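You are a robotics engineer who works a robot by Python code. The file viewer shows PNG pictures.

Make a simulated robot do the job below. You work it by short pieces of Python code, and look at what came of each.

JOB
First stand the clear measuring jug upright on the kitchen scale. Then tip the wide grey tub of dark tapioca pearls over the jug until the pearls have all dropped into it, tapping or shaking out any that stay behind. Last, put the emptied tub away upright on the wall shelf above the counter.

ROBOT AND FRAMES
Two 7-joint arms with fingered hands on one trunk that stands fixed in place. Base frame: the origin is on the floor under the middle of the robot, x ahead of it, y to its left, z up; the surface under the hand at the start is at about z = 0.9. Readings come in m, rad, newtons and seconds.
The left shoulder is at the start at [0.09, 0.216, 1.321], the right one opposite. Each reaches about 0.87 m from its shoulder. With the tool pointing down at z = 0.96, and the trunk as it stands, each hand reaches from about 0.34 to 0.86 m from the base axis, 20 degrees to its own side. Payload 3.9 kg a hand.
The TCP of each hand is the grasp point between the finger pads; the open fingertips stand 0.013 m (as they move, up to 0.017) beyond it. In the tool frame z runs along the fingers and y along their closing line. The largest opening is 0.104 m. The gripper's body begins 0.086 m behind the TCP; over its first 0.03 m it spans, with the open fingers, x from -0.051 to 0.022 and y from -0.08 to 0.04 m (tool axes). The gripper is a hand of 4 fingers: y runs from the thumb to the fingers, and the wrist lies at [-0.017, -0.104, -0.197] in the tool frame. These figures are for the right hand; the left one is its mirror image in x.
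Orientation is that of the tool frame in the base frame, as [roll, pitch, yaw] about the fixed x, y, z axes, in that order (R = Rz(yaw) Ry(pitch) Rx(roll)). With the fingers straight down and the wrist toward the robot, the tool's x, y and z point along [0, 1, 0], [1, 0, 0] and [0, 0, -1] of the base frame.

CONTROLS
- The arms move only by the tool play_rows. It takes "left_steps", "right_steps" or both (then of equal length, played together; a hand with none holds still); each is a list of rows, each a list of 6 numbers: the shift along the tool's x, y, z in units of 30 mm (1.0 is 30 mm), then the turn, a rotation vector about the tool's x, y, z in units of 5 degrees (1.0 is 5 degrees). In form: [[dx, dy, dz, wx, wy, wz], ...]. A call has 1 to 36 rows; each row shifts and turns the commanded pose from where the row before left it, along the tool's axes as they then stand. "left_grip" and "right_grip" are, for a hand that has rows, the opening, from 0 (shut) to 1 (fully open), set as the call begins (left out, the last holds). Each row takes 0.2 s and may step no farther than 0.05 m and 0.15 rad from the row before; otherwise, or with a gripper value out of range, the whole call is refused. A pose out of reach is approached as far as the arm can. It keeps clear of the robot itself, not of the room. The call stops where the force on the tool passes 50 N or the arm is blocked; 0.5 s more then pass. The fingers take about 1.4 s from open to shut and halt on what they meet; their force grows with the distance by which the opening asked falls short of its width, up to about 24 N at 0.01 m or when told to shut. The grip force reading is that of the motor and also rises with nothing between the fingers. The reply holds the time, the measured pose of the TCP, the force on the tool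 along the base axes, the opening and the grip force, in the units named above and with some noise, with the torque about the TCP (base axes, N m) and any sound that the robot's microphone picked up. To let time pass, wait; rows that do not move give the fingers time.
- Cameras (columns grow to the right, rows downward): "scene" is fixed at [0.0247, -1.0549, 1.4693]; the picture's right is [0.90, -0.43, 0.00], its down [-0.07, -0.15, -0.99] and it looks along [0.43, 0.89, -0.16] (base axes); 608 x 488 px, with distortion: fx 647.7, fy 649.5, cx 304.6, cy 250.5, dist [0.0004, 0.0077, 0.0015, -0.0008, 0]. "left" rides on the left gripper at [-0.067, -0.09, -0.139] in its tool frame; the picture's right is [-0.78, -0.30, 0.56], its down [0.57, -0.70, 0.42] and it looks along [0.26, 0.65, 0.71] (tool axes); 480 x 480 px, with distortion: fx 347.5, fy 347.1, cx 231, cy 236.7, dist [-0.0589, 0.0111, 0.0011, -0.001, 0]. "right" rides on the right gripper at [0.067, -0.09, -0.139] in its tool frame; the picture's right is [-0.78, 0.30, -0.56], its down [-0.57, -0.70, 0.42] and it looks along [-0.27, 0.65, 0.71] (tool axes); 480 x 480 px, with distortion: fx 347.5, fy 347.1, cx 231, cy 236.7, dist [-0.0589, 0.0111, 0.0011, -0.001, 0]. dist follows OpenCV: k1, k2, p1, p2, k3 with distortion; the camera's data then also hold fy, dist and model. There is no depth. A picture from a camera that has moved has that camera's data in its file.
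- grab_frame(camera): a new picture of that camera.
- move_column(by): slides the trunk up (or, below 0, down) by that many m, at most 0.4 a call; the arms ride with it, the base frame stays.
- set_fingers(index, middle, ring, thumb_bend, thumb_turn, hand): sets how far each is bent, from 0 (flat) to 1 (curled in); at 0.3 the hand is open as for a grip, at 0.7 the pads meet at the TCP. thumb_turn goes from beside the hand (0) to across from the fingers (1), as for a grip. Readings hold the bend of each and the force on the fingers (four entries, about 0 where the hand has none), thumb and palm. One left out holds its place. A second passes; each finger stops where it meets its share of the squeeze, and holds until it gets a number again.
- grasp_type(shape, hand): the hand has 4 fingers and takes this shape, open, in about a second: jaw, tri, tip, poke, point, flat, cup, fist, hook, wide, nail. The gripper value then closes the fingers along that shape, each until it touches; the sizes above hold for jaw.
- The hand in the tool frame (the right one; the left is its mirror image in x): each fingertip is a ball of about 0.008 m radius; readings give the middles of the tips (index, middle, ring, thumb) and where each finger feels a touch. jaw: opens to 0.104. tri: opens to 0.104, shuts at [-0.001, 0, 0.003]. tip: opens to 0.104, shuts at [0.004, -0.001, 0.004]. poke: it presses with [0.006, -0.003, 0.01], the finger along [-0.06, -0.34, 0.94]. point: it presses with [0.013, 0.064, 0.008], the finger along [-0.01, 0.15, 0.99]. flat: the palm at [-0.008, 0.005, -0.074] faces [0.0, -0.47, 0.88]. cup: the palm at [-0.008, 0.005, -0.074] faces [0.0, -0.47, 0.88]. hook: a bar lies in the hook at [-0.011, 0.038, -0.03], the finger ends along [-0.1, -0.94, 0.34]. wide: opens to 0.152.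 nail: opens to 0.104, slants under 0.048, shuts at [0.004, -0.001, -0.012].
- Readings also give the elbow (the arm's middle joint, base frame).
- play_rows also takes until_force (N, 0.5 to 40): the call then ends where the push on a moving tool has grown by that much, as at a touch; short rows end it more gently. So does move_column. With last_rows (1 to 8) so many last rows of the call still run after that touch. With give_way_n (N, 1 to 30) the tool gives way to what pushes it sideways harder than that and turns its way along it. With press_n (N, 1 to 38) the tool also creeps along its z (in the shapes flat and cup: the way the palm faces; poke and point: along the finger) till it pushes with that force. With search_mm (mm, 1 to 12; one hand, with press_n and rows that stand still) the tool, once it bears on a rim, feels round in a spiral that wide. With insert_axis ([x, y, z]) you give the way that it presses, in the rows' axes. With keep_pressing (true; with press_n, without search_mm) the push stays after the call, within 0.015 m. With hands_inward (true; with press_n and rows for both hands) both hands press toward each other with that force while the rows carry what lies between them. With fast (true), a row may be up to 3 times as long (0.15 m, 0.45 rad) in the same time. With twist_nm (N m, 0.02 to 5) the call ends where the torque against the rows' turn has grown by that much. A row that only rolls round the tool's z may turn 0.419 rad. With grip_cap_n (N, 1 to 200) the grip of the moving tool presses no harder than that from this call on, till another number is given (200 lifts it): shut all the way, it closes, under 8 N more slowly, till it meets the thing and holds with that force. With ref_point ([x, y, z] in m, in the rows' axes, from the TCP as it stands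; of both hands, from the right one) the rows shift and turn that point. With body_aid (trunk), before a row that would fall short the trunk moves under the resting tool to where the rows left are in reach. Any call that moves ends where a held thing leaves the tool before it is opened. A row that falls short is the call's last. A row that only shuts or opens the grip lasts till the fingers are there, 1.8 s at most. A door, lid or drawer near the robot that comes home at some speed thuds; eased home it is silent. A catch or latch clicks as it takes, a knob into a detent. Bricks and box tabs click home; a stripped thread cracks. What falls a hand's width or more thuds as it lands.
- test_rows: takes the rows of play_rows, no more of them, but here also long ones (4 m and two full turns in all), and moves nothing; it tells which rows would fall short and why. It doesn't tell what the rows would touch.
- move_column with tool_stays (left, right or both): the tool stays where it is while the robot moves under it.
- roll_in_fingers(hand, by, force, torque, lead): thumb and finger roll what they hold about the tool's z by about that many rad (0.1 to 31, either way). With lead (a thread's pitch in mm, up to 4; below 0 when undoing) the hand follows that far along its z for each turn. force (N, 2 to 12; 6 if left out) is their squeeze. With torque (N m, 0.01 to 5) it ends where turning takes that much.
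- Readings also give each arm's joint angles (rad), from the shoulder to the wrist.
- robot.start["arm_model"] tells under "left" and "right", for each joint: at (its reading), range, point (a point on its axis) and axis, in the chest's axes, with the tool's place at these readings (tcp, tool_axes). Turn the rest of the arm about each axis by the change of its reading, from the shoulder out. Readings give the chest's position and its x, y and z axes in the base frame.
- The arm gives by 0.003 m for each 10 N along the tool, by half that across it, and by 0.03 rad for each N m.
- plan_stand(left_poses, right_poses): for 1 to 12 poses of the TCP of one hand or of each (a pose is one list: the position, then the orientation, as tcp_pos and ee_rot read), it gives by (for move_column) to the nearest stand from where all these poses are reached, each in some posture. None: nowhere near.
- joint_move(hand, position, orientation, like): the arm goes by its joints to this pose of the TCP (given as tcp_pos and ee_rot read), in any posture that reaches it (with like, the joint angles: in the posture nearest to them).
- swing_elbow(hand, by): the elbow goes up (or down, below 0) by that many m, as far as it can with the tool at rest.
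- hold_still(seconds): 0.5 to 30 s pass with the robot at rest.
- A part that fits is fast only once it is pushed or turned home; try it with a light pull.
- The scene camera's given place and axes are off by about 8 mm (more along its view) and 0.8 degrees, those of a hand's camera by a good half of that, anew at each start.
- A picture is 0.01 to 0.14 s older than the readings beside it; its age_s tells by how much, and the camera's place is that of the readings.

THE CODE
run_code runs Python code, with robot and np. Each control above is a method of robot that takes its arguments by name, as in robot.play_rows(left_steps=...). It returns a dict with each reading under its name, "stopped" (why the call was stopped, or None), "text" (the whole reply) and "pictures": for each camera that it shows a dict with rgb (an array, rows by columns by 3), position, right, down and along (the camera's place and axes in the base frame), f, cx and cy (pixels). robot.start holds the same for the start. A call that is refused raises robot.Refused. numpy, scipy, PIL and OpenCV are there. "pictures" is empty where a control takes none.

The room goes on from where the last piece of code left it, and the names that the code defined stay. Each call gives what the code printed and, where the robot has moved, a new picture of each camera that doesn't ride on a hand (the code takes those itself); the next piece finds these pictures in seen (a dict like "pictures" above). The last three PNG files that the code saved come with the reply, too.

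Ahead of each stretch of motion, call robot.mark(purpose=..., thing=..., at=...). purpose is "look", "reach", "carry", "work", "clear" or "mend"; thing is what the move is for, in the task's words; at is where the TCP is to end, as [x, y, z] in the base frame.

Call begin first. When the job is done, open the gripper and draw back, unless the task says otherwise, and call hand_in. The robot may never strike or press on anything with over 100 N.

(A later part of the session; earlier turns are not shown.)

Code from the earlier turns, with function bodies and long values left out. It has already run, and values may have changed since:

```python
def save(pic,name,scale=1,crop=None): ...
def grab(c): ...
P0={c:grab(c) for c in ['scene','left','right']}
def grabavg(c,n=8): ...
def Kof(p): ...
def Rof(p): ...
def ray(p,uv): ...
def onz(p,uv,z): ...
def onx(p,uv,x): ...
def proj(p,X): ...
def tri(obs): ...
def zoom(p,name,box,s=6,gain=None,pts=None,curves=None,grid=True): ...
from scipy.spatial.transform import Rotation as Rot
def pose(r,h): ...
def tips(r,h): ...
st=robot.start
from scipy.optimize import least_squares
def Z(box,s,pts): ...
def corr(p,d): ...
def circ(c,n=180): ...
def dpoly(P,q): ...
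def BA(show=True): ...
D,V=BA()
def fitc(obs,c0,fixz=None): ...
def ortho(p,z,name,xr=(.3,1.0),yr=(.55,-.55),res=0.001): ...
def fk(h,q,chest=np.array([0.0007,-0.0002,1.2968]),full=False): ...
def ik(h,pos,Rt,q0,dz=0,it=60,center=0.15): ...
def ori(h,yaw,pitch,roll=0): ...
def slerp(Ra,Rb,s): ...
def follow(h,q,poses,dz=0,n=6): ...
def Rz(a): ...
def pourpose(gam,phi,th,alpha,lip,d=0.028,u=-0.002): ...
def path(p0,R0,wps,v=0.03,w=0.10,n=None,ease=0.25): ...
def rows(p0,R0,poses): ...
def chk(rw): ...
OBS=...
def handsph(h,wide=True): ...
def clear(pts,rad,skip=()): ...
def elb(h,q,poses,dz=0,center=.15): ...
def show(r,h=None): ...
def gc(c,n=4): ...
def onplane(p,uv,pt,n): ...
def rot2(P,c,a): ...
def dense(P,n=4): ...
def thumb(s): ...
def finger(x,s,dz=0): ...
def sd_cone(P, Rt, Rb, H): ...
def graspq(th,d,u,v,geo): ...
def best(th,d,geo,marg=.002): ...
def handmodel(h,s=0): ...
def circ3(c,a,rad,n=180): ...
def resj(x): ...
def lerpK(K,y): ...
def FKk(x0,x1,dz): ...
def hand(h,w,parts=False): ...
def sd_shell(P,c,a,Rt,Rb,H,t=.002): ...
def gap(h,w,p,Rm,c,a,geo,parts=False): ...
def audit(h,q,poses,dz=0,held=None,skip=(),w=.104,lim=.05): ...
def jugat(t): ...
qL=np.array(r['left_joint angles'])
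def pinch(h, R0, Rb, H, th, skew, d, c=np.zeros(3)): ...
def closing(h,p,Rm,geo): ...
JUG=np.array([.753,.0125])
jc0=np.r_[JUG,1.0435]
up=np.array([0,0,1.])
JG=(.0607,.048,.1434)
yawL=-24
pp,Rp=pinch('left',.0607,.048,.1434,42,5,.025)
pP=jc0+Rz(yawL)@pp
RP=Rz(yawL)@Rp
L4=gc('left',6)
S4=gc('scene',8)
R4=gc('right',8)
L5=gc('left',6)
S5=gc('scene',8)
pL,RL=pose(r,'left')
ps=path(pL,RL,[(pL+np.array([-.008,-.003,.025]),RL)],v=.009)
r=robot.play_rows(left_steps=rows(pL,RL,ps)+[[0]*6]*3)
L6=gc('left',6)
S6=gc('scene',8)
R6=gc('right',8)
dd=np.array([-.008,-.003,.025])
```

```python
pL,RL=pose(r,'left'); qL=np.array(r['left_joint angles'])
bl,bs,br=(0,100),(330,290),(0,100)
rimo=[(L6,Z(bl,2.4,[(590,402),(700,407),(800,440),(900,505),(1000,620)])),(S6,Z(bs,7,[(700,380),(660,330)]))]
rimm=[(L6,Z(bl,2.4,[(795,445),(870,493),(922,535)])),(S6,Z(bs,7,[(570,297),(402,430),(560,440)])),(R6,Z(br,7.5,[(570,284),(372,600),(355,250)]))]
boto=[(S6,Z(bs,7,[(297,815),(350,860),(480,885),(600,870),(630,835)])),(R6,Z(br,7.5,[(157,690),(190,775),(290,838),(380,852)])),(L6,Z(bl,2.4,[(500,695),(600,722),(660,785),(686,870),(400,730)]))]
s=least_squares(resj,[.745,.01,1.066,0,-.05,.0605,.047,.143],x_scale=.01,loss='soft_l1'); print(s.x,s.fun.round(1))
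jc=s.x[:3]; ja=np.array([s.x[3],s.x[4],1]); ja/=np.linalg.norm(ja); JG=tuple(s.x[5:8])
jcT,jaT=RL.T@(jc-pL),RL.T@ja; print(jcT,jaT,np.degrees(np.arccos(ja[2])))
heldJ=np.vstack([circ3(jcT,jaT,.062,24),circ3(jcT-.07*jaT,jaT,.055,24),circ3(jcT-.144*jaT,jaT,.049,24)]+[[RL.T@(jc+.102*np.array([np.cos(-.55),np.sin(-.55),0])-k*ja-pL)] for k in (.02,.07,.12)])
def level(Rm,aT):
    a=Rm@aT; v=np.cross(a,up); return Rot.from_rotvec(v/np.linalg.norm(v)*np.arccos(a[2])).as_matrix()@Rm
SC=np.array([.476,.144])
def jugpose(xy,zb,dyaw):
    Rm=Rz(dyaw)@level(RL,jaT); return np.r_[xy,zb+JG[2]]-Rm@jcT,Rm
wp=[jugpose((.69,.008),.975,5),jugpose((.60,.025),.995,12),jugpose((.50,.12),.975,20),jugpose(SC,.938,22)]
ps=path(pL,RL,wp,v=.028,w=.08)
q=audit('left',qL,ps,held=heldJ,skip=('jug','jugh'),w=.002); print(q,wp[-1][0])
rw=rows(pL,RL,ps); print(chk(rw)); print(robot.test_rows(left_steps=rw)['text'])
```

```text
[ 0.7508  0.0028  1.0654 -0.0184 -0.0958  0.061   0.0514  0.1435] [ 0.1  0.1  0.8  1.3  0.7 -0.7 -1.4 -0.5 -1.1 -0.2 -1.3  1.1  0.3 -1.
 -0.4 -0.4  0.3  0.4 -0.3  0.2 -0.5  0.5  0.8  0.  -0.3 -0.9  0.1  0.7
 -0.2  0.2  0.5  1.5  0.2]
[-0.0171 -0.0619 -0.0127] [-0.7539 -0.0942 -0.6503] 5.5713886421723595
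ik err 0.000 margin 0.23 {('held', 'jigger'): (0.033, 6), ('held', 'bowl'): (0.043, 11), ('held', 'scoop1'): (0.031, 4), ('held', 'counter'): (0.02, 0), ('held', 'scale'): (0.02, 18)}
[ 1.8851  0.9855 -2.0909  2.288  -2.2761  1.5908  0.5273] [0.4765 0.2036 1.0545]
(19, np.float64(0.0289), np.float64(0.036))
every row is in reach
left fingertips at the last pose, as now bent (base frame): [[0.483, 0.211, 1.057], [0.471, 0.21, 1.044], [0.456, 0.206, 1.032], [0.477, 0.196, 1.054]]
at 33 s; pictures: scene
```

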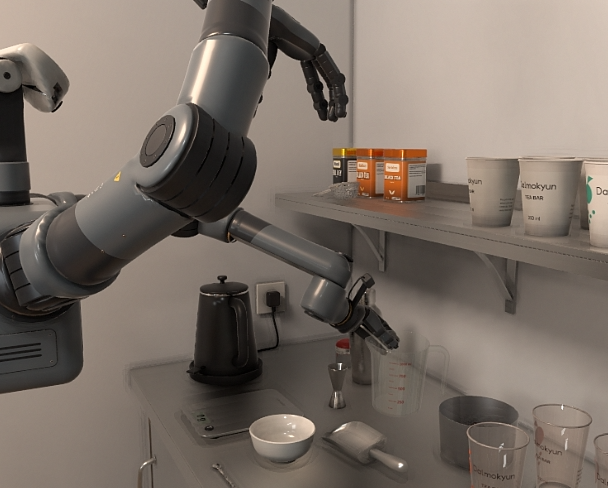

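```python
robot.mark(purpose='carry',thing='clear measuring jug',at=[.477,.204,1.034])
r=robot.play_rows(left_steps=rw); show(r,'left')
pL,RL=pose(r,'left'); jc=pL+RL@jcT; ja=RL@jaT
L7=gc('left',6);S7=gc('scene',8);R7=gc('right',4)
for nm,p,bx,sc_ in (('a.png',L7,(0,100,480,480),2.4),('c.png',S7,(160,280,340,470),5.5)):
    zoom(p,nm,bx,sc_,'auto',pts=proj(p,tips(r,'left')),curves=[proj(p,circ3(jc,ja,.061)),proj(p,circ3(jc-.1435*ja,ja,.05))])
```

```text
time: 37.2
left_tcp_pos: [0.4752, 0.2037, 1.0548]
left_ee_rot: [-2.995, 0.854, -3.064]
left_ft_force: [0.1, 0.3, -2.0]
left_torque: [0.08, 0.05, 0.0]
left_width: 0.0002
left_gripper_force: 24.0
left_shape: jaw
left_bend: [0.7, 0.7, 0.71, 0.71, 1.0]
left_finger forces: [12.1, 5.2, 3.4, 0.0, 20.7, 0.0]
left_fingertips: [[-0.007, 0.0073, 0.0022], [0.0111, 0.0072, 0.0036], [0.0296, 0.0033, -0.0006], [-0.0005, -0.007, 0.0026]]
left_touch: [[-0.0069, 0.0021, 0.0039], [0.0113, 0.0029, 0.0036], [0.0282, -0.0017, 0.002], [0.0002, -0.0005, 0.0018]]
left_joint angles: [1.642, 1.098, -1.861, 2.311, -2.4, 1.719, 0.393]
left_elbow: [0.3134, 0.3954, 1.383]
left joints allow a turn about the tool's z of: [1.047, -2.793]
trunk travel left (down, up): [-0.751, 0.189]
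chest position: [0.0, 0.0007, 1.3005]
chest axes: [[1.0, 0.0, -0.0004], [0.0, 1.0, 0.0], [0.0004, 0.0, 1.0]]
at 37 s; pictures: scene, a.png, c.png
```

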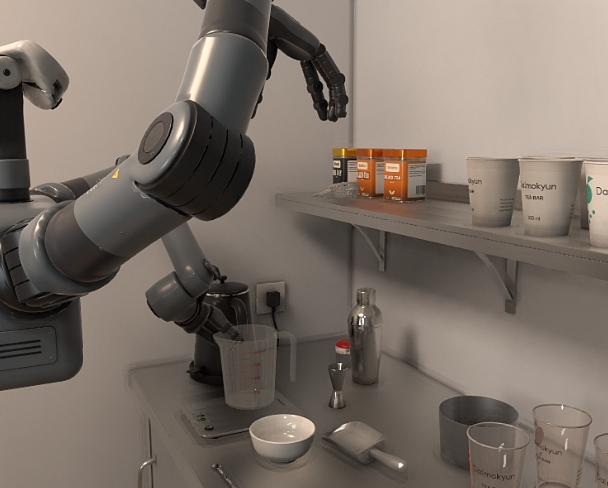

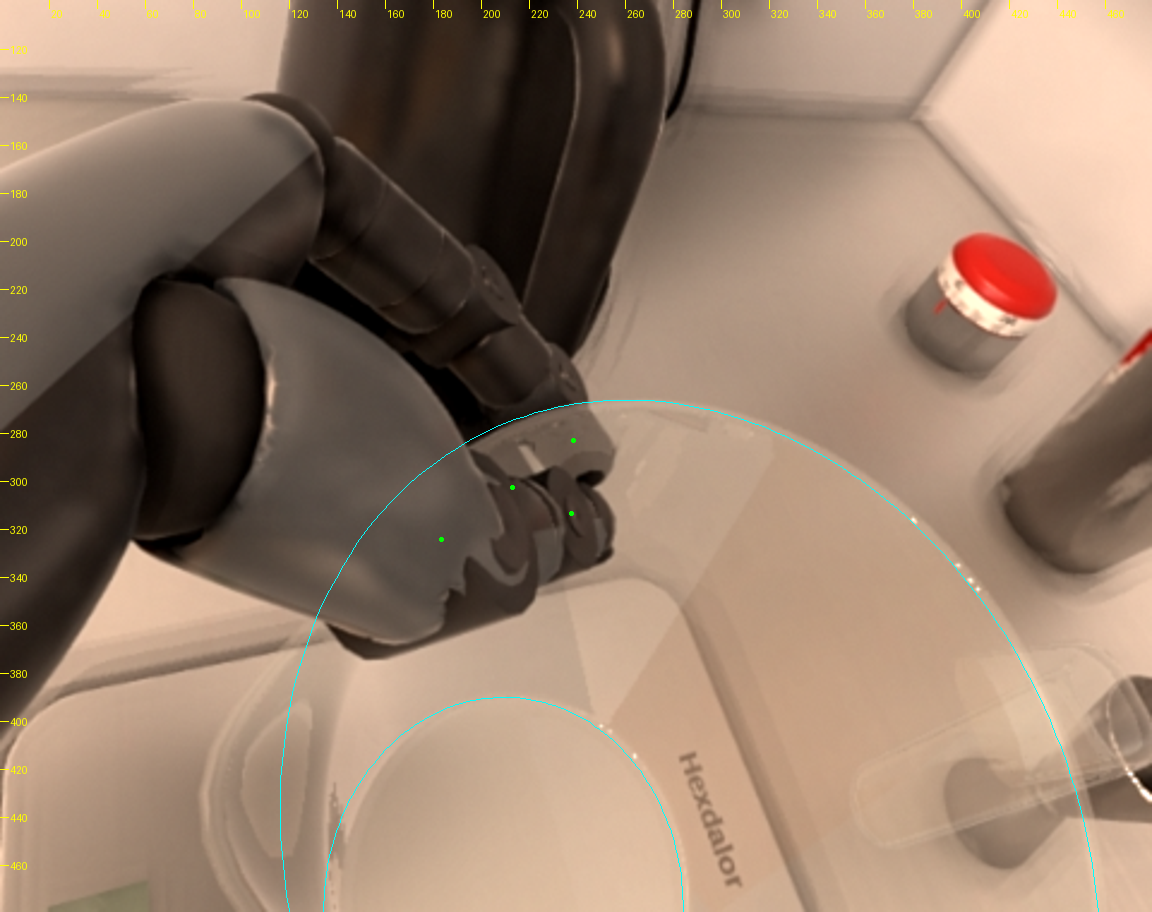

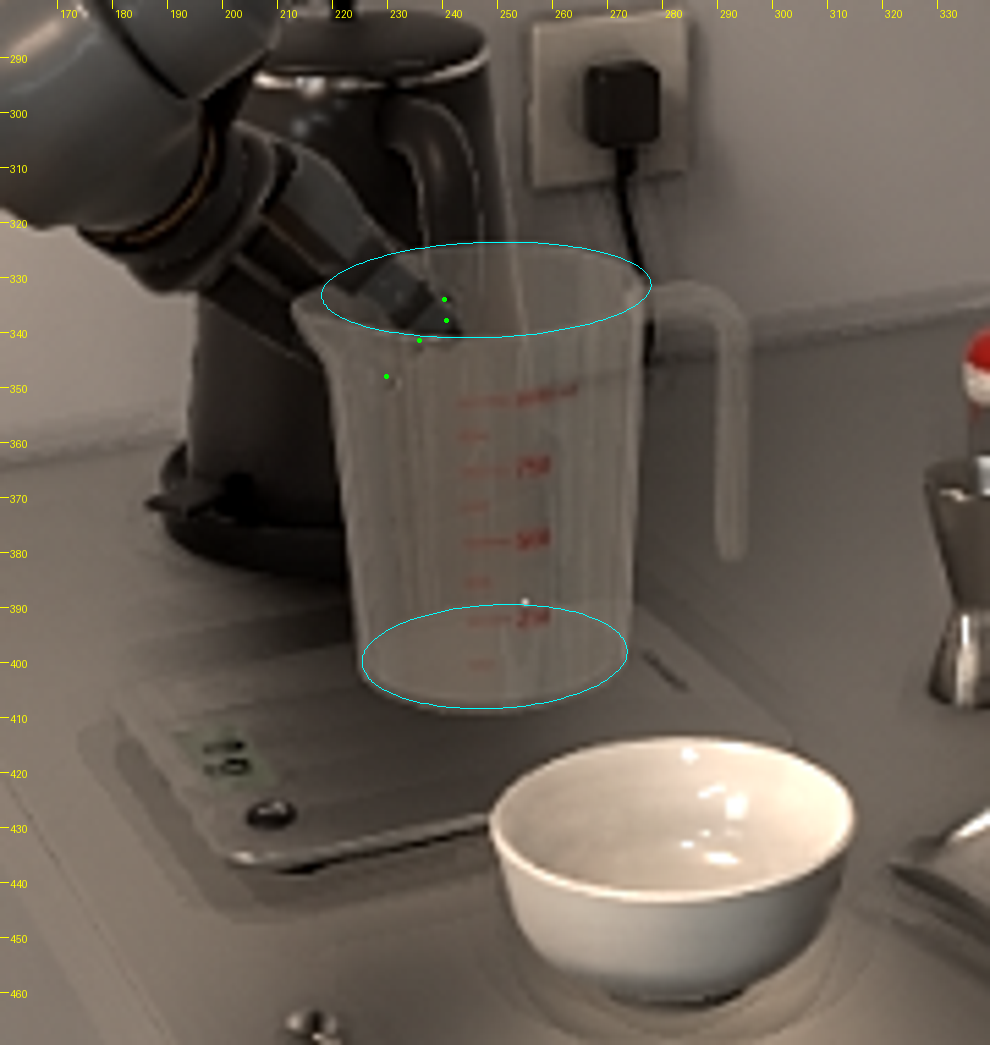

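```python
ps=[(pL+[0,0,-z],RL) for z in (.005,.010,.014,.017,.019,.021,.023,.025,.027)]
r=robot.play_rows(left_steps=rows(pL,RL,ps),until_force=2.0); show(r,'left')
pL,RL=pose(r,'left'); jc=pL+RL@jcT; ja=RL@jaT; print(jc,jc-.1435*ja)
L7=gc('left',6);S7=gc('scene',8)
for nm,p,bx,sc_ in (('a.png',L7,(0,100,480,480),2.4),('c.png',S7,(160,280,340,470),5.5)):
    zoom(p,nm,bx,sc_,'auto',curves=[proj(p,circ3(jc,ja,.061)),proj(p,circ3(jc-.1435*ja,ja,.05))])
```

```text
time: 39.0
left_tcp_pos: [0.4768, 0.2036, 1.0371]
left_ee_rot: [-2.996, 0.851, -3.066]
left_ft_force: [0.3, 0.8, -0.9]
left_torque: [0.09, 0.04, -0.03]
left_width: 0.0002
left_gripper_force: 24.0
left_shape: jaw
left_bend: [0.7, 0.71, 0.71, 0.71, 1.0]
left_finger forces: [12.0, 5.2, 3.6, 0.0, 20.8, 0.0]
left_fingertips: [[-0.007, 0.0073, 0.0022], [0.0111, 0.0072, 0.0036], [0.0296, 0.0033, -0.0006], [-0.0013, -0.0073, 0.0016]]
left_touch: [[-0.0079, 0.0019, 0.0045], [0.0102, 0.0005, 0.0033], [0.0275, -0.0024, 0.0023], [-0.0006, -0.0015, 0.0022]]
left_joint angles: [1.604, 1.063, -1.876, 2.283, -2.436, 1.714, 0.417]
left_elbow: [0.3198, 0.3893, 1.3746]
left joints allow a turn about the tool's z of: [1.047, -2.793]
trunk travel left (down, up): [-0.754, 0.186]
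chest position: [0.0002, 0.0008, 1.3004]
chest axes: [[1.0, 0.0, -0.0005], [0.0, 1.0, 0.0], [0.0005, 0.0, 1.0]]
stopped in row 7 (left hand): the force on the tool changed by as much as was asked; the commanded pose now lies on the row's line, as far along as the tool got
[0.4764 0.144  1.0642] [0.476  0.1438 0.9207]
at 39 s; pictures: scene, a.png, c.png
```

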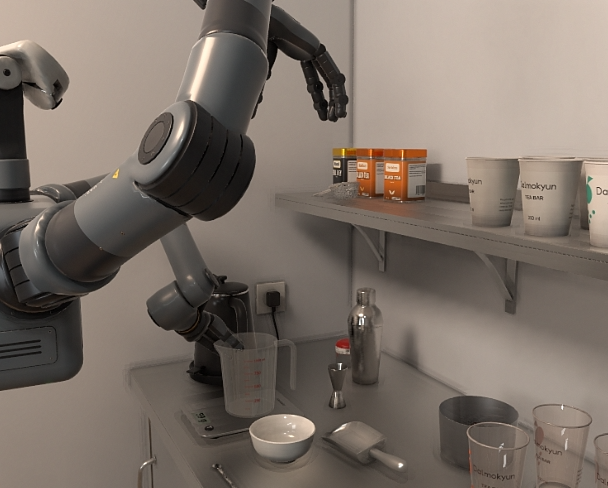

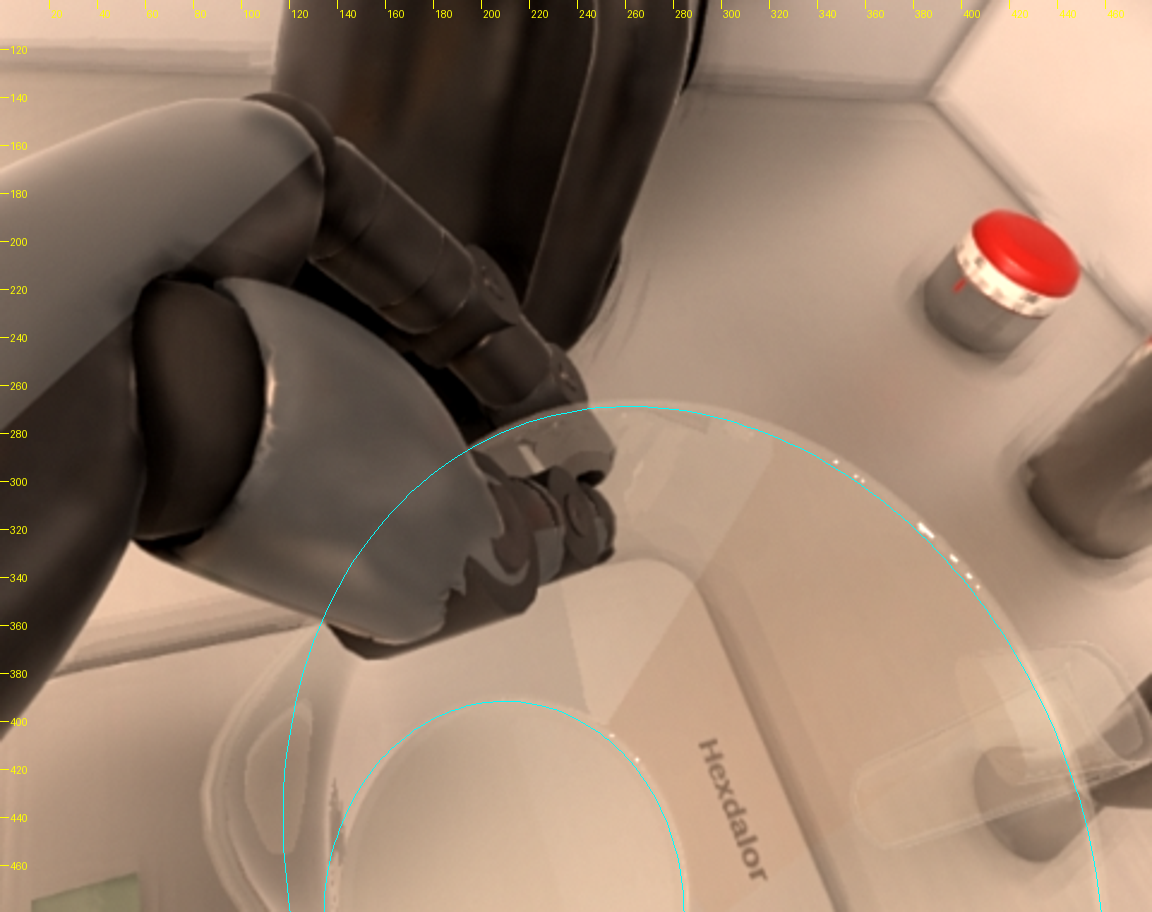

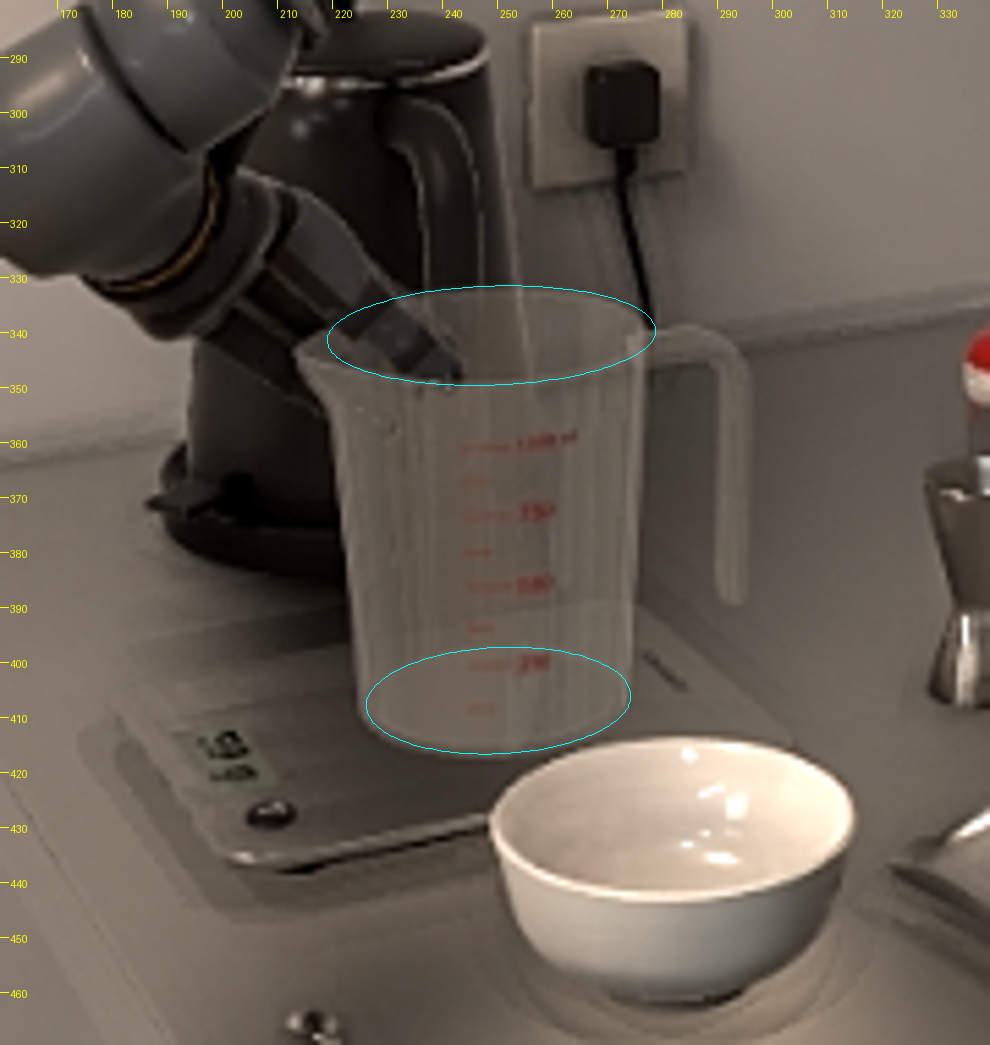

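```python
rL=r; qL=np.array(r['left_joint angles']); qR=np.array(r['right_joint angles'])
JC=np.array([.4764,.144,1.0638])
TG=(.0693,.064,.084)
print('release gaps',[(w,gap('left',w,pL,RL,jc,ja,JG,True)) for w in (.002,.015,.025,.04)])
def shaftgap(p,Rm,eps,geo=TG):
    Q=Rot.from_rotvec(Rm[:,0]*np.radians(eps)).as_matrix()
    c=p+Q@(-p); a=Q@up
    G=hand('right',.002,True)[0][:-5]
    return float((sd_shell(p+G[:,:3]@Rm.T,c,a,*geo)-G[:,3]).min()),a
for th in (35,45,55):
  for d in (.025,.035):
    for skew in (-8,0,8):
        p,Rm=pinch('right',*TG,th,skew,d)
        print(th,d,skew,[round(shaftgap(p,Rm,e)[0]*1e3,1) for e in (0,-5,-10,-15,-20)],shaftgap(p,Rm,-10)[1].round(2),'open',gap('right',.03,p,Rm,np.zeros(3),up,TG,True))
```

```text
release gaps [(0.002, array([-0.0018,  0.0012,  0.0008,  0.0035,  0.0275])), (0.015, array([0.0006, 0.0078, 0.0073, 0.0098, 0.0275])), (0.025, array([0.0013, 0.0128, 0.0123, 0.0147, 0.0275])), (0.04, array([0.0024, 0.0203, 0.0198, 0.022 , 0.0275]))]
35 0.025 -8 [-5.9, -7.7, -9.0, -10.2, -11.2] [0.01 0.1  1.  ] open [-0.0043  0.0125  0.0144  0.0185  0.0269]
35 0.025 0 [-1.1, -3.2, -5.2, -7.0, -8.6] [0.01 0.1  1.  ] open [0.0005 0.0134 0.0142 0.0169 0.0206]
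35 0.025 8 [4.1, 1.6, -0.8, -3.1, -5.3] [0.01 0.1  1.  ] open [0.0057 0.014  0.0137 0.0149 0.0142]
35 0.035 -8 [-12.9, -14.0, -14.6, -14.9, -13.5] [0.01 0.1  1.  ] open [-0.0113  0.0125  0.0144  0.0185  0.0215]
35 0.035 0 [-8.0, -10.0, -12.2, -14.3, -15.1] [0.01 0.1  1.  ] open [-0.0069  0.0134  0.0142  0.0169  0.016 ]
35 0.035 8 [-2.9, -5.4, -8.1, -10.7, -13.2] [0.01 0.1  1.  ] open [-0.0019  0.014   0.0137  0.0149  0.0091]
45 0.025 -8 [2.2, 0.3, -1.5, -3.3, -4.9] [0.01 0.12 0.99] open [0.0045 0.0125 0.0146 0.0196 0.0286]
45 0.025 0 [7.5, 5.0, 2.6, 0.4, -1.7] [0.01 0.12 0.99] open [0.0099 0.0136 0.0143 0.0176 0.0238]
45 0.025 8 [11.2, 10.1, 7.2, 4.5, 1.9] [0.01 0.12 0.99] open [0.0125 0.0143 0.0136 0.0152 0.0171]
45 0.035 -8 [-3.6, -5.9, -8.1, -10.1, -12.0] [0.01 0.12 0.99] open [-0.0019  0.0125  0.0146  0.0197  0.0219]
45 0.035 0 [1.9, -0.9, -3.6, -6.1, -8.5] [0.01 0.12 0.99] open [0.0036 0.0136 0.0143 0.0176 0.0165]
45 0.035 8 [7.6, 4.5, 1.2, -1.8, -4.6] [0.01 0.12 0.99] open [0.0094 0.0143 0.0136 0.0152 0.0113]
55 0.025 -8 [8.7, 6.7, 4.5, 2.4, 0.0] [0.01 0.14 0.99] open [0.0122 0.0126 0.0148 0.0207 0.0317]
55 0.025 0 [10.3, 9.0, 7.6, 5.8, 3.2] [0.01 0.14 0.99] open [0.0133 0.0137 0.0143 0.0183 0.0267]
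55 0.025 8 [11.2, 10.2, 8.9, 7.5, 5.9] [0.01 0.14 0.99] open [0.0126 0.0145 0.0134 0.0155 0.0219]
55 0.035 -8 [4.7, 2.1, -0.4, -2.8, -5.3] [0.01 0.14 0.99] open [0.0072 0.0126 0.0148 0.0207 0.0237]
55 0.035 0 [10.0, 7.0, 3.9, 0.9, -1.9] [0.01 0.14 0.99] open [0.0127 0.0137 0.0143 0.0183 0.0197]
55 0.035 8 [11.2, 10.2, 8.5, 5.1, 1.7] [0.01 0.14 0.99] open [0.0126 0.0145 0.0134 0.0156 0.0141]
at 39 s; pictures: none, as the robot has not moved
```

```python
OBS.pop('jug',None);OBS.pop('jugh',None)
OBS['jug']=(.4764,.144,.062,1.065); OBS['jugh']=(.571,.124,.014,1.055); OBS['jugh2']=(.548,.129,.014,1.058); OBS['spout']=(.415,.155,.012,1.066)
def tubframe(th,skew,d,eps=0):
    p,Rm=pinch('right',*TG,th,skew,d)
    Q=Rot.from_rotvec(Rm[:,0]*np.radians(eps)).as_matrix()
    c=p+Q@(-p)
    return Rm.T@(c-p),Rm.T@Q      # rim centre and tub axes in tool frame
def pour2(cT,AT,gam,phi,alpha,lip,R=.0683):
    g=np.radians(gam); ax=np.array([-np.sin(g),np.cos(g),0])
    Rt=Rot.from_rotvec(ax*np.radians(alpha)).as_matrix()@Rz(gam-phi)
    c=lip-Rt@np.array([R*np.cos(np.radians(phi)),R*np.sin(np.radians(phi)),0])
    Rm=Rt@AT.T
    return c-Rm@cT,Rm
def heldtub(cT,AT):
    a=AT[:,2]; return np.vstack([circ3(cT-k*a,a,.0693-k*.063,48) for k in (0,.014,.028,.042,.056,.07,.084)])
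def jugclear(p,Rm):
    hs=np.vstack([hand('right',.002),handsph('right')[-5:]]); hs[-1,3]=.022
    o=clear(p+hs[:,:3]@Rm.T,hs[:,3]); return min(o[k] for k in ('jug','jugh','jugh2','spout'))
pT,RT=pinch('right',*TG,45,-2,.034); TC=np.array([.7883,-.1942,.9836])
o=follow('right',qR,[(np.array([.58,-.25,1.2]),ori('right',10,45)),(TC+Rz(8)@pT,Rz(8)@RT)]); qg=o[-1][0]; print(o[-1])
for th in (45,):
 cT,AT=tubframe(th,-2,.034,-5)
 for dz in (-0.1,0):
  for gam in (90,105,120,135):
   for phi in (20,35,50,65):
    g=np.radians(gam); lip=JC-0.012*np.array([np.cos(g),np.sin(g),0])+[0,0,.015]
    ps=[(np.array([.62,-.1,1.12]),ori('right',35,th))]+[pour2(cT,AT,gam,phi,a,lip) for a in (50,80,110,135)]
    o=follow('right',qg,ps,dz,n=3)
    print(dz,gam,phi,' | '.join('e%.3f m%.2f c%.3f'%(e,m,jugclear(*pp)) for (q,e,m,P),pp in zip(o[1:],ps[1:])),o[2][0].round(1),o[-1][0].round(1),o[-1][3][3].round(2),o[-1][3][5].round(2))
```

```text
(array([ 1.4141,  0.5705, -1.889 ,  0.7892, -2.2925,  0.9059, -0.3473]), np.float64(3.020505452681646e-16), np.float64(0.5698561448874857), array([[ 0.0705, -0.1537,  1.2969],
       [ 0.0908, -0.2181,  1.3134],
       [ 0.1734, -0.2441,  1.3078],
       [ 0.3721, -0.2818,  1.2768],
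       [ 0.4767, -0.2676,  1.2364],
       [ 0.6313, -0.1776,  1.0767],
       [ 0.6667, -0.206 ,  1.0457]]))
-0.1 90 20 e0.000 m0.57 c0.067 | e0.000 m0.34 c0.088 | e0.000 m0.14 c0.095 | e0.109 m0.01 c0.075 [ 2.4  0.3 -1.8  1.2 -1.6  1.7 -1.9] [ 2.2 -0.4 -2.   0.3 -2.2  2.  -2.9] [0.27 0.01 1.27] [0.46 0.29 1.21]
-0.1 90 35 e0.000 m0.46 c0.077 | e0.000 m0.29 c0.100 | e0.000 m0.15 c0.089 | e0.072 m0.01 c0.071 [ 2.5  0.2 -1.9  1.3 -1.7  1.7 -1.6] [ 2.2 -0.4 -1.9  0.5 -2.4  1.9 -2.7] [0.26 0.02 1.28] [0.42 0.31 1.19]
-0.1 90 50 e0.000 m0.34 c0.082 | e0.000 m0.22 c0.108 | e0.000 m0.12 c0.080 | e0.036 m0.01 c0.065 [ 2.6  0.1 -1.9  1.4 -1.7  1.8 -1.4] [ 2.4 -0.4 -2.   0.8 -2.3  1.9 -2.4] [0.24 0.02 1.3 ] [0.36 0.3  1.14]
-0.1 90 65 e0.000 m0.23 c0.085 | e0.000 m0.13 c0.102 | e0.000 m0.06 c0.070 | e0.026 m0.01 c0.057 [ 2.7  0.  -2.   1.4 -1.7  1.9 -1.2] [ 2.4 -0.4 -2.   1.  -2.4  2.  -2.2] [0.23 0.03 1.31] [0.34 0.28 1.11]
-0.1 105 20 e0.000 m0.75 c0.067 | e0.000 m0.49 c0.088 | e0.000 m0.31 c0.095 | e0.023 m0.01 c0.075 [ 2.3  0.3 -1.7  1.4 -1.8  1.5 -2. ] [ 2.3 -0.4 -1.9  0.7 -2.1  1.8 -2.7] [0.24 0.02 1.3 ] [0.37 0.32 1.17]
-0.1 105 35 e0.000 m0.64 c0.077 | e0.000 m0.44 c0.100 | e0.000 m0.31 c0.089 | e0.000 m0.03 c0.071 [ 2.4  0.3 -1.8  1.5 -1.9  1.6 -1.7] [ 2.5 -0.4 -2.   0.9 -2.1  1.8 -2.4] [0.22 0.03 1.32] [0.32 0.3  1.14]
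-0.1 105 50 e0.000 m0.50 c0.082 | e0.000 m0.36 c0.108 | e0.000 m0.25 c0.080 | e0.000 m0.05 c0.065 [ 2.5  0.3 -1.9  1.6 -2.   1.7 -1.4] [ 2.6 -0.3 -2.   1.1 -2.2  1.8 -2.1] [0.21 0.03 1.34] [0.3  0.27 1.12]
-0.1 105 65 e0.000 m0.36 c0.085 | e0.000 m0.25 c0.102 | e0.000 m0.16 c0.070 | e0.000 m0.04 c0.057 [ 2.6  0.1 -1.9  1.6 -2.   1.8 -1.1] [ 2.6 -0.4 -2.   1.3 -2.3  1.9 -1.9] [0.19 0.03 1.35] [0.29 0.24 1.09]
-0.1 120 20 e0.000 m0.93 c0.064 | e0.000 m0.67 c0.088 | e0.000 m0.45 c0.095 | e0.000 m0.12 c0.075 [ 2.3  0.4 -1.7  1.5 -1.9  1.3 -2.1] [ 2.5 -0.3 -1.9  1.1 -2.1  1.7 -2.5] [0.23 0.01 1.35] [0.31 0.29 1.16]
-0.1 120 35 e0.000 m0.77 c0.077 | e0.000 m0.61 c0.100 | e0.000 m0.43 c0.089 | e0.000 m0.17 c0.071 [ 2.4  0.5 -1.7  1.6 -2.1  1.4 -1.8] [ 2.6 -0.2 -1.9  1.3 -2.2  1.7 -2.2] [0.21 0.01 1.37] [0.29 0.25 1.14]
-0.1 120 50 e0.000 m0.64 c0.082 | e0.000 m0.51 c0.108 | e0.000 m0.35 c0.080 | e0.000 m0.17 c0.065 [ 2.5  0.4 -1.8  1.7 -2.2  1.5 -1.4] [ 2.7 -0.2 -1.9  1.4 -2.3  1.7 -1.9] [0.2  0.01 1.38] [0.28 0.22 1.12]
-0.1 120 65 e0.000 m0.53 c0.085 | e0.000 m0.37 c0.098 | e0.000 m0.25 c0.068 | e0.000 m0.13 c0.055 [ 2.6  0.3 -1.9  1.8 -2.2  1.6 -1.1] [ 2.7 -0.3 -2.   1.6 -2.4  1.8 -1.7] [0.18 0.02 1.38] [0.27 0.19 1.09]
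-0.1 135 20 e0.000 m0.64 c0.060 | e0.000 m0.72 c0.088 | e0.000 m0.49 c0.092 | e0.000 m0.27 c0.071 [ 2.2  0.5 -1.7  1.5 -2.   1.1 -2.2] [ 2.6 -0.1 -1.8  1.4 -2.2  1.6 -2.3] [ 0.22 -0.01  1.39] [0.28 0.24 1.16]
-0.1 135 35 e0.000 m0.83 c0.071 | e0.000 m0.66 c0.100 | e0.000 m0.43 c0.083 | e0.000 m0.30 c0.064 [ 2.3  0.6 -1.7  1.7 -2.2  1.2 -1.8] [ 2.6 -0.1 -1.9  1.6 -2.3  1.6 -2. ] [ 0.21 -0.01  1.4 ] [0.27 0.2  1.14]
-0.1 135 50 e0.000 m0.58 c0.081 | e0.000 m0.47 c0.108 | e0.000 m0.35 c0.073 | e0.000 m0.25 c0.056 [ 2.4  0.5 -1.8  1.9 -2.4  1.3 -1.5] [ 2.7 -0.1 -1.9  1.7 -2.5  1.7 -1.7] [ 0.19 -0.01  1.41] [0.26 0.17 1.12]
-0.1 135 65 e0.000 m0.42 c0.085 | e0.000 m0.40 c0.097 | e0.000 m0.25 c0.061 | e0.000 m0.17 c0.047 [ 2.5  0.4 -1.9  1.9 -2.5  1.5 -1. ] [ 2.8 -0.2 -2.   1.8 -2.6  1.8 -1.4] [0.17 0.01 1.4 ] [0.27 0.14 1.09]
0 90 20 e0.000 m0.65 c0.067 | e0.000 m0.39 c0.088 | e0.000 m0.04 c0.095 | e0.240 m0.01 c0.075 [ 2.2  0.1 -1.9  1.3 -1.7  1.6 -1.7] [ 1.7 -0.4 -2.1  0.  -2.5  1.8 -2.9] [ 0.3  -0.02  1.28] [0.57 0.19 1.2 ]
0 90 35 e0.000 m0.52 c0.077 | e0.000 m0.33 c0.100 | e0.000 m0.05 c0.089 | e0.121 m0.01 c0.071 [ 2.3  0.1 -1.9  1.3 -1.7  1.7 -1.5] [ 1.9 -0.4 -1.8  0.5 -2.7  2.  -2.6] [ 0.29 -0.    1.32] [0.45 0.27 1.19]
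0 90 50 e0.000 m0.39 c0.082 | e0.000 m0.24 c0.108 | e0.000 m0.01 c0.080 | e0.106 m0.01 c0.065 [ 2.4 -0.  -2.   1.4 -1.7  1.8 -1.2] [ 2.  -0.4 -1.9  0.7 -2.7  2.  -2.4] [0.28 0.   1.33] [0.42 0.27 1.17]
0 90 65 e0.000 m0.27 c0.085 | e0.000 m0.12 c0.102 | e0.029 m0.01 c0.070 | e0.092 m0.01 c0.057 [ 2.5 -0.2 -2.1  1.3 -1.7  1.9 -1. ] [ 2.1 -0.4 -2.   0.9 -2.7  2.  -2.2] [0.28 0.01 1.35] [0.39 0.26 1.14]
0 105 20 e0.000 m0.83 c0.067 | e0.000 m0.54 c0.088 | e0.000 m0.17 c0.095 | e0.098 m0.01 c0.075 [ 2.2  0.2 -1.8  1.4 -1.9  1.5 -1.8] [ 2.  -0.4 -1.8  0.6 -2.5  1.9 -2.6] [0.28 0.   1.34] [0.42 0.29 1.2 ]
0 105 35 e0.000 m0.70 c0.077 | e0.000 m0.47 c0.100 | e0.000 m0.17 c0.089 | e0.061 m0.01 c0.071 [ 2.3  0.2 -1.9  1.5 -1.9  1.5 -1.5] [ 2.1 -0.4 -1.9  0.8 -2.5  1.9 -2.4] [0.27 0.01 1.36] [0.37 0.29 1.17]
0 105 50 e0.000 m0.53 c0.082 | e0.000 m0.37 c0.108 | e0.000 m0.12 c0.080 | e0.047 m0.01 c0.065 [ 2.4  0.1 -2.   1.6 -2.   1.6 -1.2] [ 2.2 -0.4 -2.   1.  -2.5  2.  -2.1] [0.26 0.01 1.37] [0.33 0.26 1.14]
0 105 65 e0.000 m0.39 c0.085 | e0.000 m0.24 c0.102 | e0.000 m0.03 c0.070 | e0.048 m0.01 c0.057 [ 2.5 -0.1 -2.   1.5 -1.9  1.8 -0.9] [ 2.2 -0.4 -2.   1.2 -2.6  2.  -1.9] [0.26 0.02 1.38] [0.33 0.24 1.12]
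0 120 20 e0.000 m0.84 c0.064 | e0.000 m0.71 c0.088 | e0.000 m0.29 c0.095 | e0.023 m0.01 c0.075 [ 2.2  0.3 -1.8  1.5 -2.   1.3 -1.9] [ 2.2 -0.4 -1.9  0.9 -2.3  1.8 -2.4] [0.26 0.02 1.38] [0.32 0.28 1.17]
0 120 35 e0.000 m0.64 c0.077 | e0.000 m0.63 c0.100 | e0.000 m0.28 c0.089 | e0.012 m0.01 c0.071 [ 2.3  0.3 -1.9  1.6 -2.1  1.4 -1.5] [ 2.3 -0.4 -2.   1.1 -2.3  1.8 -2.1] [0.24 0.02 1.4 ] [0.3  0.25 1.15]
0 120 50 e0.000 m0.53 c0.082 | e0.000 m0.51 c0.108 | e0.000 m0.22 c0.080 | e0.015 m0.01 c0.065 [ 2.4  0.2 -1.9  1.7 -2.2  1.5 -1.2] [ 2.4 -0.4 -2.   1.3 -2.5  1.9 -1.9] [0.23 0.03 1.41] [0.28 0.22 1.13]
0 120 65 e0.000 m0.54 c0.085 | e0.000 m0.36 c0.098 | e0.000 m0.12 c0.068 | e0.024 m0.01 c0.055 [ 2.5  0.  -2.   1.7 -2.2  1.6 -0.8] [ 2.4 -0.4 -2.   1.4 -2.6  2.  -1.7] [0.24 0.02 1.4 ] [0.29 0.19 1.11]
0 135 20 e0.000 m0.81 c0.060 | e0.000 m0.76 c0.088 | e0.000 m0.39 c0.092 | e0.000 m0.06 c0.071 [ 2.2  0.4 -1.8  1.6 -2.1  1.1 -2. ] [ 2.4 -0.3 -1.9  1.3 -2.3  1.6 -2.2] [0.24 0.02 1.42] [0.28 0.24 1.16]
0 135 35 e0.000 m0.61 c0.071 | e0.000 m0.52 c0.100 | e0.000 m0.38 c0.083 | e0.000 m0.06 c0.064 [ 2.2  0.4 -1.8  1.7 -2.3  1.2 -1.6] [ 2.5 -0.3 -2.   1.4 -2.4  1.7 -1.9] [0.22 0.02 1.43] [0.27 0.2  1.14]
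0 135 50 e0.000 m0.35 c0.081 | e0.000 m0.41 c0.108 | e0.000 m0.30 c0.073 | e0.000 m0.02 c0.056 [ 2.4  0.3 -1.9  1.8 -2.5  1.4 -1.1] [ 2.5 -0.4 -2.   1.6 -2.5  1.8 -1.6] [0.21 0.03 1.43] [0.26 0.17 1.12]
0 135 65 e0.000 m0.30 c0.085 | e0.000 m0.43 c0.097 | e0.000 m0.17 c0.061 | e0.013 m0.01 c0.047 [ 2.5  0.1 -2.1  1.9 -2.4  1.5 -0.7] [ 2.5 -0.4 -2.1  1.6 -2.7  2.  -1.4] [0.22 0.03 1.42] [0.27 0.14 1.1 ]
at 39 s; pictures: none, as the robot has not moved
```

```python
def campose(h,p,Rm):
    ref=P0[h]; p0,R0=pose(st,h); c=dict(ref)
    c['position']=p+Rm@(R0.T@(ref['position']-p0))
    for k in ('right','down','along'): c[k]=Rm@(R0.T@ref[k])
    return corr(c,D[h])
def body(h,p,Rm,q,dz,w=.002):
    hs=np.vstack([hand(h,w)[::2],handsph(h)[-5:]]); hs[-1,3]=.02; sg=1 if h=='left' else -1
    _,_,P,Ax=fk(h,q,np.array([0.0007,-0.0002,1.2968+dz]),True); W=P[5]+sg*.0615*Ax[5]
    fa=np.array([W+(P[3]-W)*t for t in np.linspace(0,1,9)]+[P[3]+(P[1]-P[3])*t for t in (.25,.5,.75)])
    return np.vstack([np.c_[p+hs[:,:3]@Rm.T,hs[:,3]],np.c_[fa,np.r_[.045,.038,.038,.038,.04,.042,.048,.055,.065,.055,.055,.055]]])
def visible(cam,X,sph,tub=None):
    o=cam['position']; d=X-o; Ln=np.linalg.norm(d,axis=1); u=d/Ln[:,None]
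    uv=proj(cam,X); ok=(u@cam['along']>.6)&(uv>5).all(1)&(uv<475).all(1)
    c=sph[:,:3]-o; keep=np.linalg.norm(c,axis=1)>.03; c=c[keep]; rad=sph[keep,3]
    t=u@c.T; dist2=(c*c).sum(1)[None]-t*t
    ok&=~((dist2<rad**2)&(t>0)&(t<Ln[:,None])).any(1)
    if tub is not None:
        c0,a=tub; den=u@a; tt=((c0-o)@a)/den; Y=o+u*tt[:,None]
        ok&=((o-c0)@a>0)&(np.linalg.norm(Y-c0,axis=1)<.068)
    return ok
DZ=-.17; GAM,PHI=128,38
cT,AT=tubframe(45,-2,.034,-5)
g=np.radians(GAM); gd=np.array([np.cos(g),np.sin(g),0]); lip=JC-.012*gd+[0,0,.015]
als=(50,75,95,115,135)
ps=[(np.array([.62,-.1,1.12]),ori('right',35,45))]+[pour2(cT,AT,GAM,PHI,a,lip) for a in als]
o=follow('right',qg,ps,DZ,n=3)
for (q,e,m,P) in o: print(q.round(2),round(e,4),round(m,2),P[3].round(2),P[5].round(2))
scn=[]
for (q,e,m,P),(p,Rm) in zip(o[1:],ps[1:]):
    c=p+Rm@cT; A=Rm@AT; a=A[:,2]
    botp=np.vstack([circ3(c-.08*a,a,rr,12)[:-1] for rr in (.025,.055)])
    wall=np.array([c+A@[.065*np.cos(np.radians(PHI+da)),.065*np.sin(np.radians(PHI+da)),-k] for da in (-35,0,35) for k in (.005,.03,.055,.075)])
    scn.append((body('right',p,Rm,q,DZ),c,a,botp,wall,p,Rm))
for al,(sp_,c,a,botp,wall,p,Rm) in zip(als,scn):
    cam=campose('right',p,Rm); print(al,'right cam sees bottom',visible(cam,botp,sp_,(c,a)).mean().round(2),'wall',visible(cam,wall,sp_,(c,a)).mean().round(2))
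jrim=circ3(JC,up,.06,12)[:-1]
res_=[]
rng=np.random.default_rng(0)
for it in range(2500):
    yaw=rng.uniform(-130,-60); pit=rng.uniform(35,90); rol=rng.uniform(-30,30); Rm=ori('left',yaw,pit,rol)
    p=np.array([rng.uniform(.42,.63),rng.uniform(.15,.38),rng.uniform(1.2,1.42)])
    wr=p+Rm@[.017,-.104,-.197]
    if wr[1]>.42: continue
    cam=campose('left',p,Rm); hs=np.vstack([hand('left',.03)[::2],handsph('left')[-5:-1]]); own=np.c_[p+hs[:,:3]@Rm.T,hs[:,3]]
    v0=visible(cam,jrim,own).mean()
    if v0<.99: continue
    sc_=[];dmin=9
    for sp_,c,a,botp,wall,_,_ in scn:
        al_=np.vstack([own,sp_]); sc_.append((visible(cam,botp,al_,(c,a)).mean(),visible(cam,wall,al_,(c,a)).mean(),visible(cam,jrim,al_).mean()))
        dmin=min(dmin,(np.linalg.norm(own[:,None,:3]-sp_[None,:,:3],axis=2)-own[:,None,3]-sp_[None,:,3]).min(),(np.linalg.norm(own[:,:3]-c,axis=1)-own[:,3]-.1).min())
    if dmin<.06 or min(clear(own[:,:3],own[:,3]).values())<.05: continue
    res_.append((np.array(sc_)[:4].sum(),yaw,pit,rol,p,wr,cam['position'],np.array(sc_),dmin))
res_.sort(key=lambda t:-t[0]); print(len(res_))
for t in res_[:8]: print(round(t[0],2),np.round(t[1:4]),t[4].round(2),'wrist',t[5].round(2),'cam',t[6].round(2),t[7].round(1).tolist(),round(t[8],2))
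```

```text
[ 2.02  1.23 -1.61  1.9  -2.    1.26 -0.7 ] 0.0 0.61 [ 0.27 -0.39  1.3 ] [ 0.44 -0.1   1.25]
[ 2.11  0.84 -1.53  1.68 -1.94  1.07 -1.82] 0.0 0.84 [ 0.31 -0.29  1.32] [0.42 0.03 1.28]
[ 2.33  0.64 -1.6   1.66 -2.07  1.28 -1.89] 0.0 0.64 [ 0.29 -0.22  1.36] [0.36 0.1  1.28]
[ 2.49  0.44 -1.68  1.62 -2.15  1.4  -1.96] 0.0 0.48 [ 0.26 -0.16  1.38] [0.32 0.15 1.25]
[ 2.61  0.22 -1.75  1.57 -2.22  1.5  -2.05] 0.0 0.36 [ 0.23 -0.09  1.38] [0.29 0.2  1.2 ]
[ 2.7  -0.   -1.82  1.52 -2.3   1.59 -2.15] 0.0 0.27 [ 0.2  -0.03  1.36] [0.27 0.22 1.14]
50 right cam sees bottom 0.54 wall 0.33
75 right cam sees bottom 0.5 wall 0.33
95 right cam sees bottom 0.42 wall 0.33
115 right cam sees bottom 0.42 wall 0.33
135 right cam sees bottom 0.5 wall 0.33
106
6.58 [-126.   57.   15.] [0.56 0.24 1.29] wrist [0.57 0.41 1.43] cam [0.5  0.33 1.42] [[0.6, 1.0, 1.0], [0.2, 1.0, 1.0], [0.0, 0.4, 0.9], [0.0, 0.0, 0.4], [0.0, 0.0, 0.7]] 0.06
6.0 [-129.   64.   17.] [0.56 0.26 1.34] wrist [0.57 0.42 1.49] cam [0.5  0.34 1.48] [[0.6, 1.0, 1.0], [0.1, 1.0, 1.0], [0.0, 0.2, 0.7], [0.0, 0.0, 0.4], [0.0, 0.0, 0.7]] 0.1
5.79 [-105.   67.    2.] [0.49 0.3  1.35] wrist [0.42 0.42 1.52] cam [0.41 0.32 1.5 ] [[0.8, 1.0, 1.0], [0.1, 1.0, 1.0], [0.0, 0.1, 0.6], [0.0, 0.0, 0.2], [0.0, 0.0, 0.5]] 0.1
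5.79 [-123.   68.   10.] [0.48 0.27 1.34] wrist [0.46 0.41 1.51] cam [0.41 0.32 1.49] [[0.8, 1.0, 1.0], [0.2, 1.0, 1.0], [0.0, 0.1, 0.6], [0.0, 0.0, 0.2], [0.0, 0.0, 0.5]] 0.06
5.75 [-102.   70.   16.] [0.44 0.29 1.36] wrist [0.37 0.42 1.53] cam [0.34 0.32 1.5 ] [[0.9, 1.0, 1.0], [0.2, 1.0, 0.8], [0.0, 0.1, 0.6], [0.0, 0.0, 0.2], [0.0, 0.0, 0.7]] 0.09
5.75 [-121.   71.  -19.] [0.48 0.31 1.31] wrist [0.41 0.4  1.5 ] cam [0.41 0.3  1.47] [[0.8, 1.0, 1.0], [0.1, 1.0, 1.0], [0.0, 0.1, 0.6], [0.0, 0.0, 0.2], [0.0, 0.0, 0.5]] 0.07
5.75 [-105.   74.   14.] [0.5  0.28 1.33] wrist [0.43 0.4  1.51] cam [0.4  0.3  1.48] [[0.8, 1.0, 1.0], [0.1, 1.0, 1.0], [0.0, 0.0, 0.6], [0.0, 0.0, 0.2], [0.0, 0.0, 0.5]] 0.08
5.62 [-111.   54.  -28.] [0.48 0.29 1.31] wrist [0.41 0.4  1.49] cam [0.43 0.3  1.48] [[0.8, 1.0, 1.0], [0.1, 0.9, 1.0], [0.0, 0.1, 0.5], [0.0, 0.0, 0.2], [0.0, 0.0, 0.7]] 0.06
at 39 s; pictures: none, as the robot has not moved
```

```python
DZ=-.2; GAM,PHI=130,36
def scenes():
    g=np.radians(GAM); gd=np.array([np.cos(g),np.sin(g),0]); lip=JC-.012*gd+[0,0,.015]
    ps=[(np.array([.62,-.1,1.12]),ori('right',35,45))]+[pour2(cT,AT,GAM,PHI,a,lip) for a in als]
    o=follow('right',qg,ps,DZ,n=3); scn=[]
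    for (q,e,m,P),(p,Rm) in zip(o[1:],ps[1:]):
        c=p+Rm@cT; A=Rm@AT; a=A[:,2]
        botp=np.vstack([circ3(c-.08*a,a,rr,12)[:-1] for rr in (.025,.055)])
        wall=np.array([c+A@[.065*np.cos(np.radians(PHI+da)),.065*np.sin(np.radians(PHI+da)),-k] for da in (-35,0,35) for k in (.005,.03,.055,.075)])
        scn.append((body('right',p,Rm,q,DZ),c,a,botp,wall,p,Rm)); print(q.round(2),round(m,2),P[3].round(2))
    return scn
scn=scenes()
def score(p,Rm,w=.028):
    cam=campose('left',p,Rm); hs=np.vstack([hand('left',w)[::2],handsph('left')[-5:-1]]); own=np.c_[p+hs[:,:3]@Rm.T,hs[:,3]]
    sc_=[];dmin=9
    for sp_,c,a,botp,wall,_,_ in scn:
        al_=np.vstack([own,sp_]); sc_.append((visible(cam,botp,al_,(c,a)).mean(),visible(cam,wall,al_,(c,a)).mean(),visible(cam,jrim,al_).mean()))
        dmin=min(dmin,(np.linalg.norm(own[:,None,:3]-sp_[None,:,:3],axis=2)-own[:,None,3]-sp_[None,:,3]).min(),(np.linalg.norm(own[:,:3]-c,axis=1)-own[:,3]-.1).min())
    print(np.round(sc_,1).tolist(),'dist',round(dmin,3),'cam',cam['position'].round(2),'wrist',(p+Rm@[.017,-.104,-.197]).round(2),'jug px',proj(cam,JC).round())
def maxelb(p,Rm,dz=0):
    sh=np.array([.09,.216,1.321+dz]); wr=p+Rm@[.017,-.104,-.197]; d=np.linalg.norm(wr-sh); u=(wr-sh)/d
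    a=(.29**2-.345**2+d*d)/(2*d); rad=np.sqrt(max(0,.29**2-a*a)); return round(sh[1]+a*u[1]+rad*np.sqrt(1-u[1]**2),3)
for p,ang in (((.52,.26,1.30),(-115,62,8)),((.55,.27,1.29),(-122,60,10)),((.55,.28,1.28),(-120,60,0)),((.56,.29,1.27),(-122,60,-5))):
    Rm=ori('left',*ang); p=np.array(p); score(p,Rm); print('   elbow max',maxelb(p,Rm,DZ))
```

```text
[ 2.11  0.84 -1.48  1.6  -1.84  1.05 -1.99] 0.86 [ 0.31 -0.29  1.29]
[ 2.33  0.67 -1.56  1.6  -2.01  1.24 -2.03] 0.64 [ 0.29 -0.23  1.34]
[ 2.48  0.49 -1.63  1.58 -2.11  1.36 -2.08] 0.49 [ 0.26 -0.17  1.36]
[ 2.61  0.29 -1.71  1.56 -2.21  1.46 -2.15] 0.36 [ 0.23 -0.11  1.36]
[ 2.71  0.08 -1.78  1.53 -2.3   1.55 -2.23] 0.26 [ 0.2  -0.05  1.34]
[[0.8, 1.0, 1.0], [0.1, 1.0, 1.0], [0.0, 0.1, 0.7], [0.0, 0.0, 0.2], [0.0, 0.0, 0.6]] dist 0.056 cam [0.44 0.32 1.45] wrist [0.48 0.41 1.46] jug px [[362. 367.]]
   elbow max 0.449
[[0.7, 1.0, 1.0], [0.2, 1.0, 1.0], [0.0, 0.3, 0.8], [0.0, 0.0, 0.4], [0.0, 0.0, 0.7]] dist 0.075 cam [0.48 0.34 1.43] wrist [0.53 0.43 1.44] jug px [[376. 363.]]
   elbow max 0.423
[[0.7, 1.0, 1.0], [0.2, 1.0, 1.0], [0.0, 0.2, 0.8], [0.0, 0.0, 0.2], [0.0, 0.0, 0.7]] dist 0.078 cam [0.48 0.33 1.43] wrist [0.52 0.43 1.44] jug px [[388. 358.]]
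   elbow max 0.436
[[0.6, 1.0, 1.0], [0.2, 1.0, 1.0], [0.0, 0.3, 0.8], [0.0, 0.0, 0.4], [0.0, 0.0, 0.7]] dist 0.088 cam [0.49 0.34 1.42] wrist [0.53 0.44 1.44] jug px [[403. 351.]]
   elbow max 0.432
at 39 s; pictures: none, as the robot has not moved
```

```python
pL,RL=pose(rL,'left')
pObs=np.array([.55,.262,1.29-DZ]); RObs=ori('left',-120,60,5)
wp=[(pL+[0,0,.055],RL),(np.array([.55,.15,1.22]),ori('left',-40,48,3)),(np.array([.57,.19,1.37]),ori('left',-85,55,5)),(pObs,RObs)]
ps=[(pL,RL)]*3+path(pL,RL,wp,v=.036,w=.125,ease=.2)
rw=rows(pL,RL,ps); print(chk(rw))
print([maxelb(*x) for x in ps])
for c in (0,.03,.15):
    E,q=elb('left',qL,ps,center=c); print(c,E[:,1].max().round(3),E[-1],q.round(2))
print([gap('left',.026,p,Rm,jc,ja,JG) for p,Rm in ps[2:11]])
audit('left',qL,ps,skip=('jug',),w=.026)
print(robot.test_rows(left_steps=rw)['text'])
```

```text
(27, np.float64(0.0294), np.float64(0.161))
[np.float64(0.447), np.float64(0.447), np.float64(0.447), np.float64(0.448), np.float64(0.449), np.float64(0.451), np.float64(0.453), np.float64(0.455), np.float64(0.457), np.float64(0.461), np.float64(0.465), np.float64(0.47), np.float64(0.477), np.float64(0.482), np.float64(0.487), np.float64(0.489), np.float64(0.489), np.float64(0.488), np.float64(0.485), np.float64(0.48), np.float64(0.474), np.float64(0.466), np.float64(0.456), np.float64(0.446), np.float64(0.437), np.float64(0.431), np.float64(0.429)]
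0 0.476 [0.3112 0.3958 1.3788] [ 1.48  1.04 -0.21  0.83 -1.47  1.96 -2.99]
0.03 0.478 [0.309  0.398  1.3804] [ 1.48  1.05 -0.24  0.83 -1.44  1.94 -2.99]
0.15 0.482 [0.3013 0.4048 1.3862] [ 1.5   1.1  -0.36  0.84 -1.33  1.9  -2.99]
[0.0014, 0.0042, 0.0113, 0.0104, 0.012, 0.0237, 0.0432, 0.0641, 0.0849]
ik err 0.055 margin 0.01 {('hand', 'kettleh'): (0.043, 6), ('hand', 'spout'): (0.004, 0), ('arm', 'side'): (-0.003, 17)}
left hand would fall short: row 24, 25, 26, 27 (row 24: joint 7 at its end (1 is at the shoulder); short by 0.006 m and 0.017 rad; another posture of the arm reaches the last pose; with body_aid the robot looks for a place from which the rows are in reach)
left fingertips at the last pose, as now bent (base frame): [[0.549, 0.252, 1.491], [0.559, 0.265, 1.482], [0.566, 0.282, 1.475], [0.541, 0.265, 1.488]]
at 39 s; pictures: scene
```

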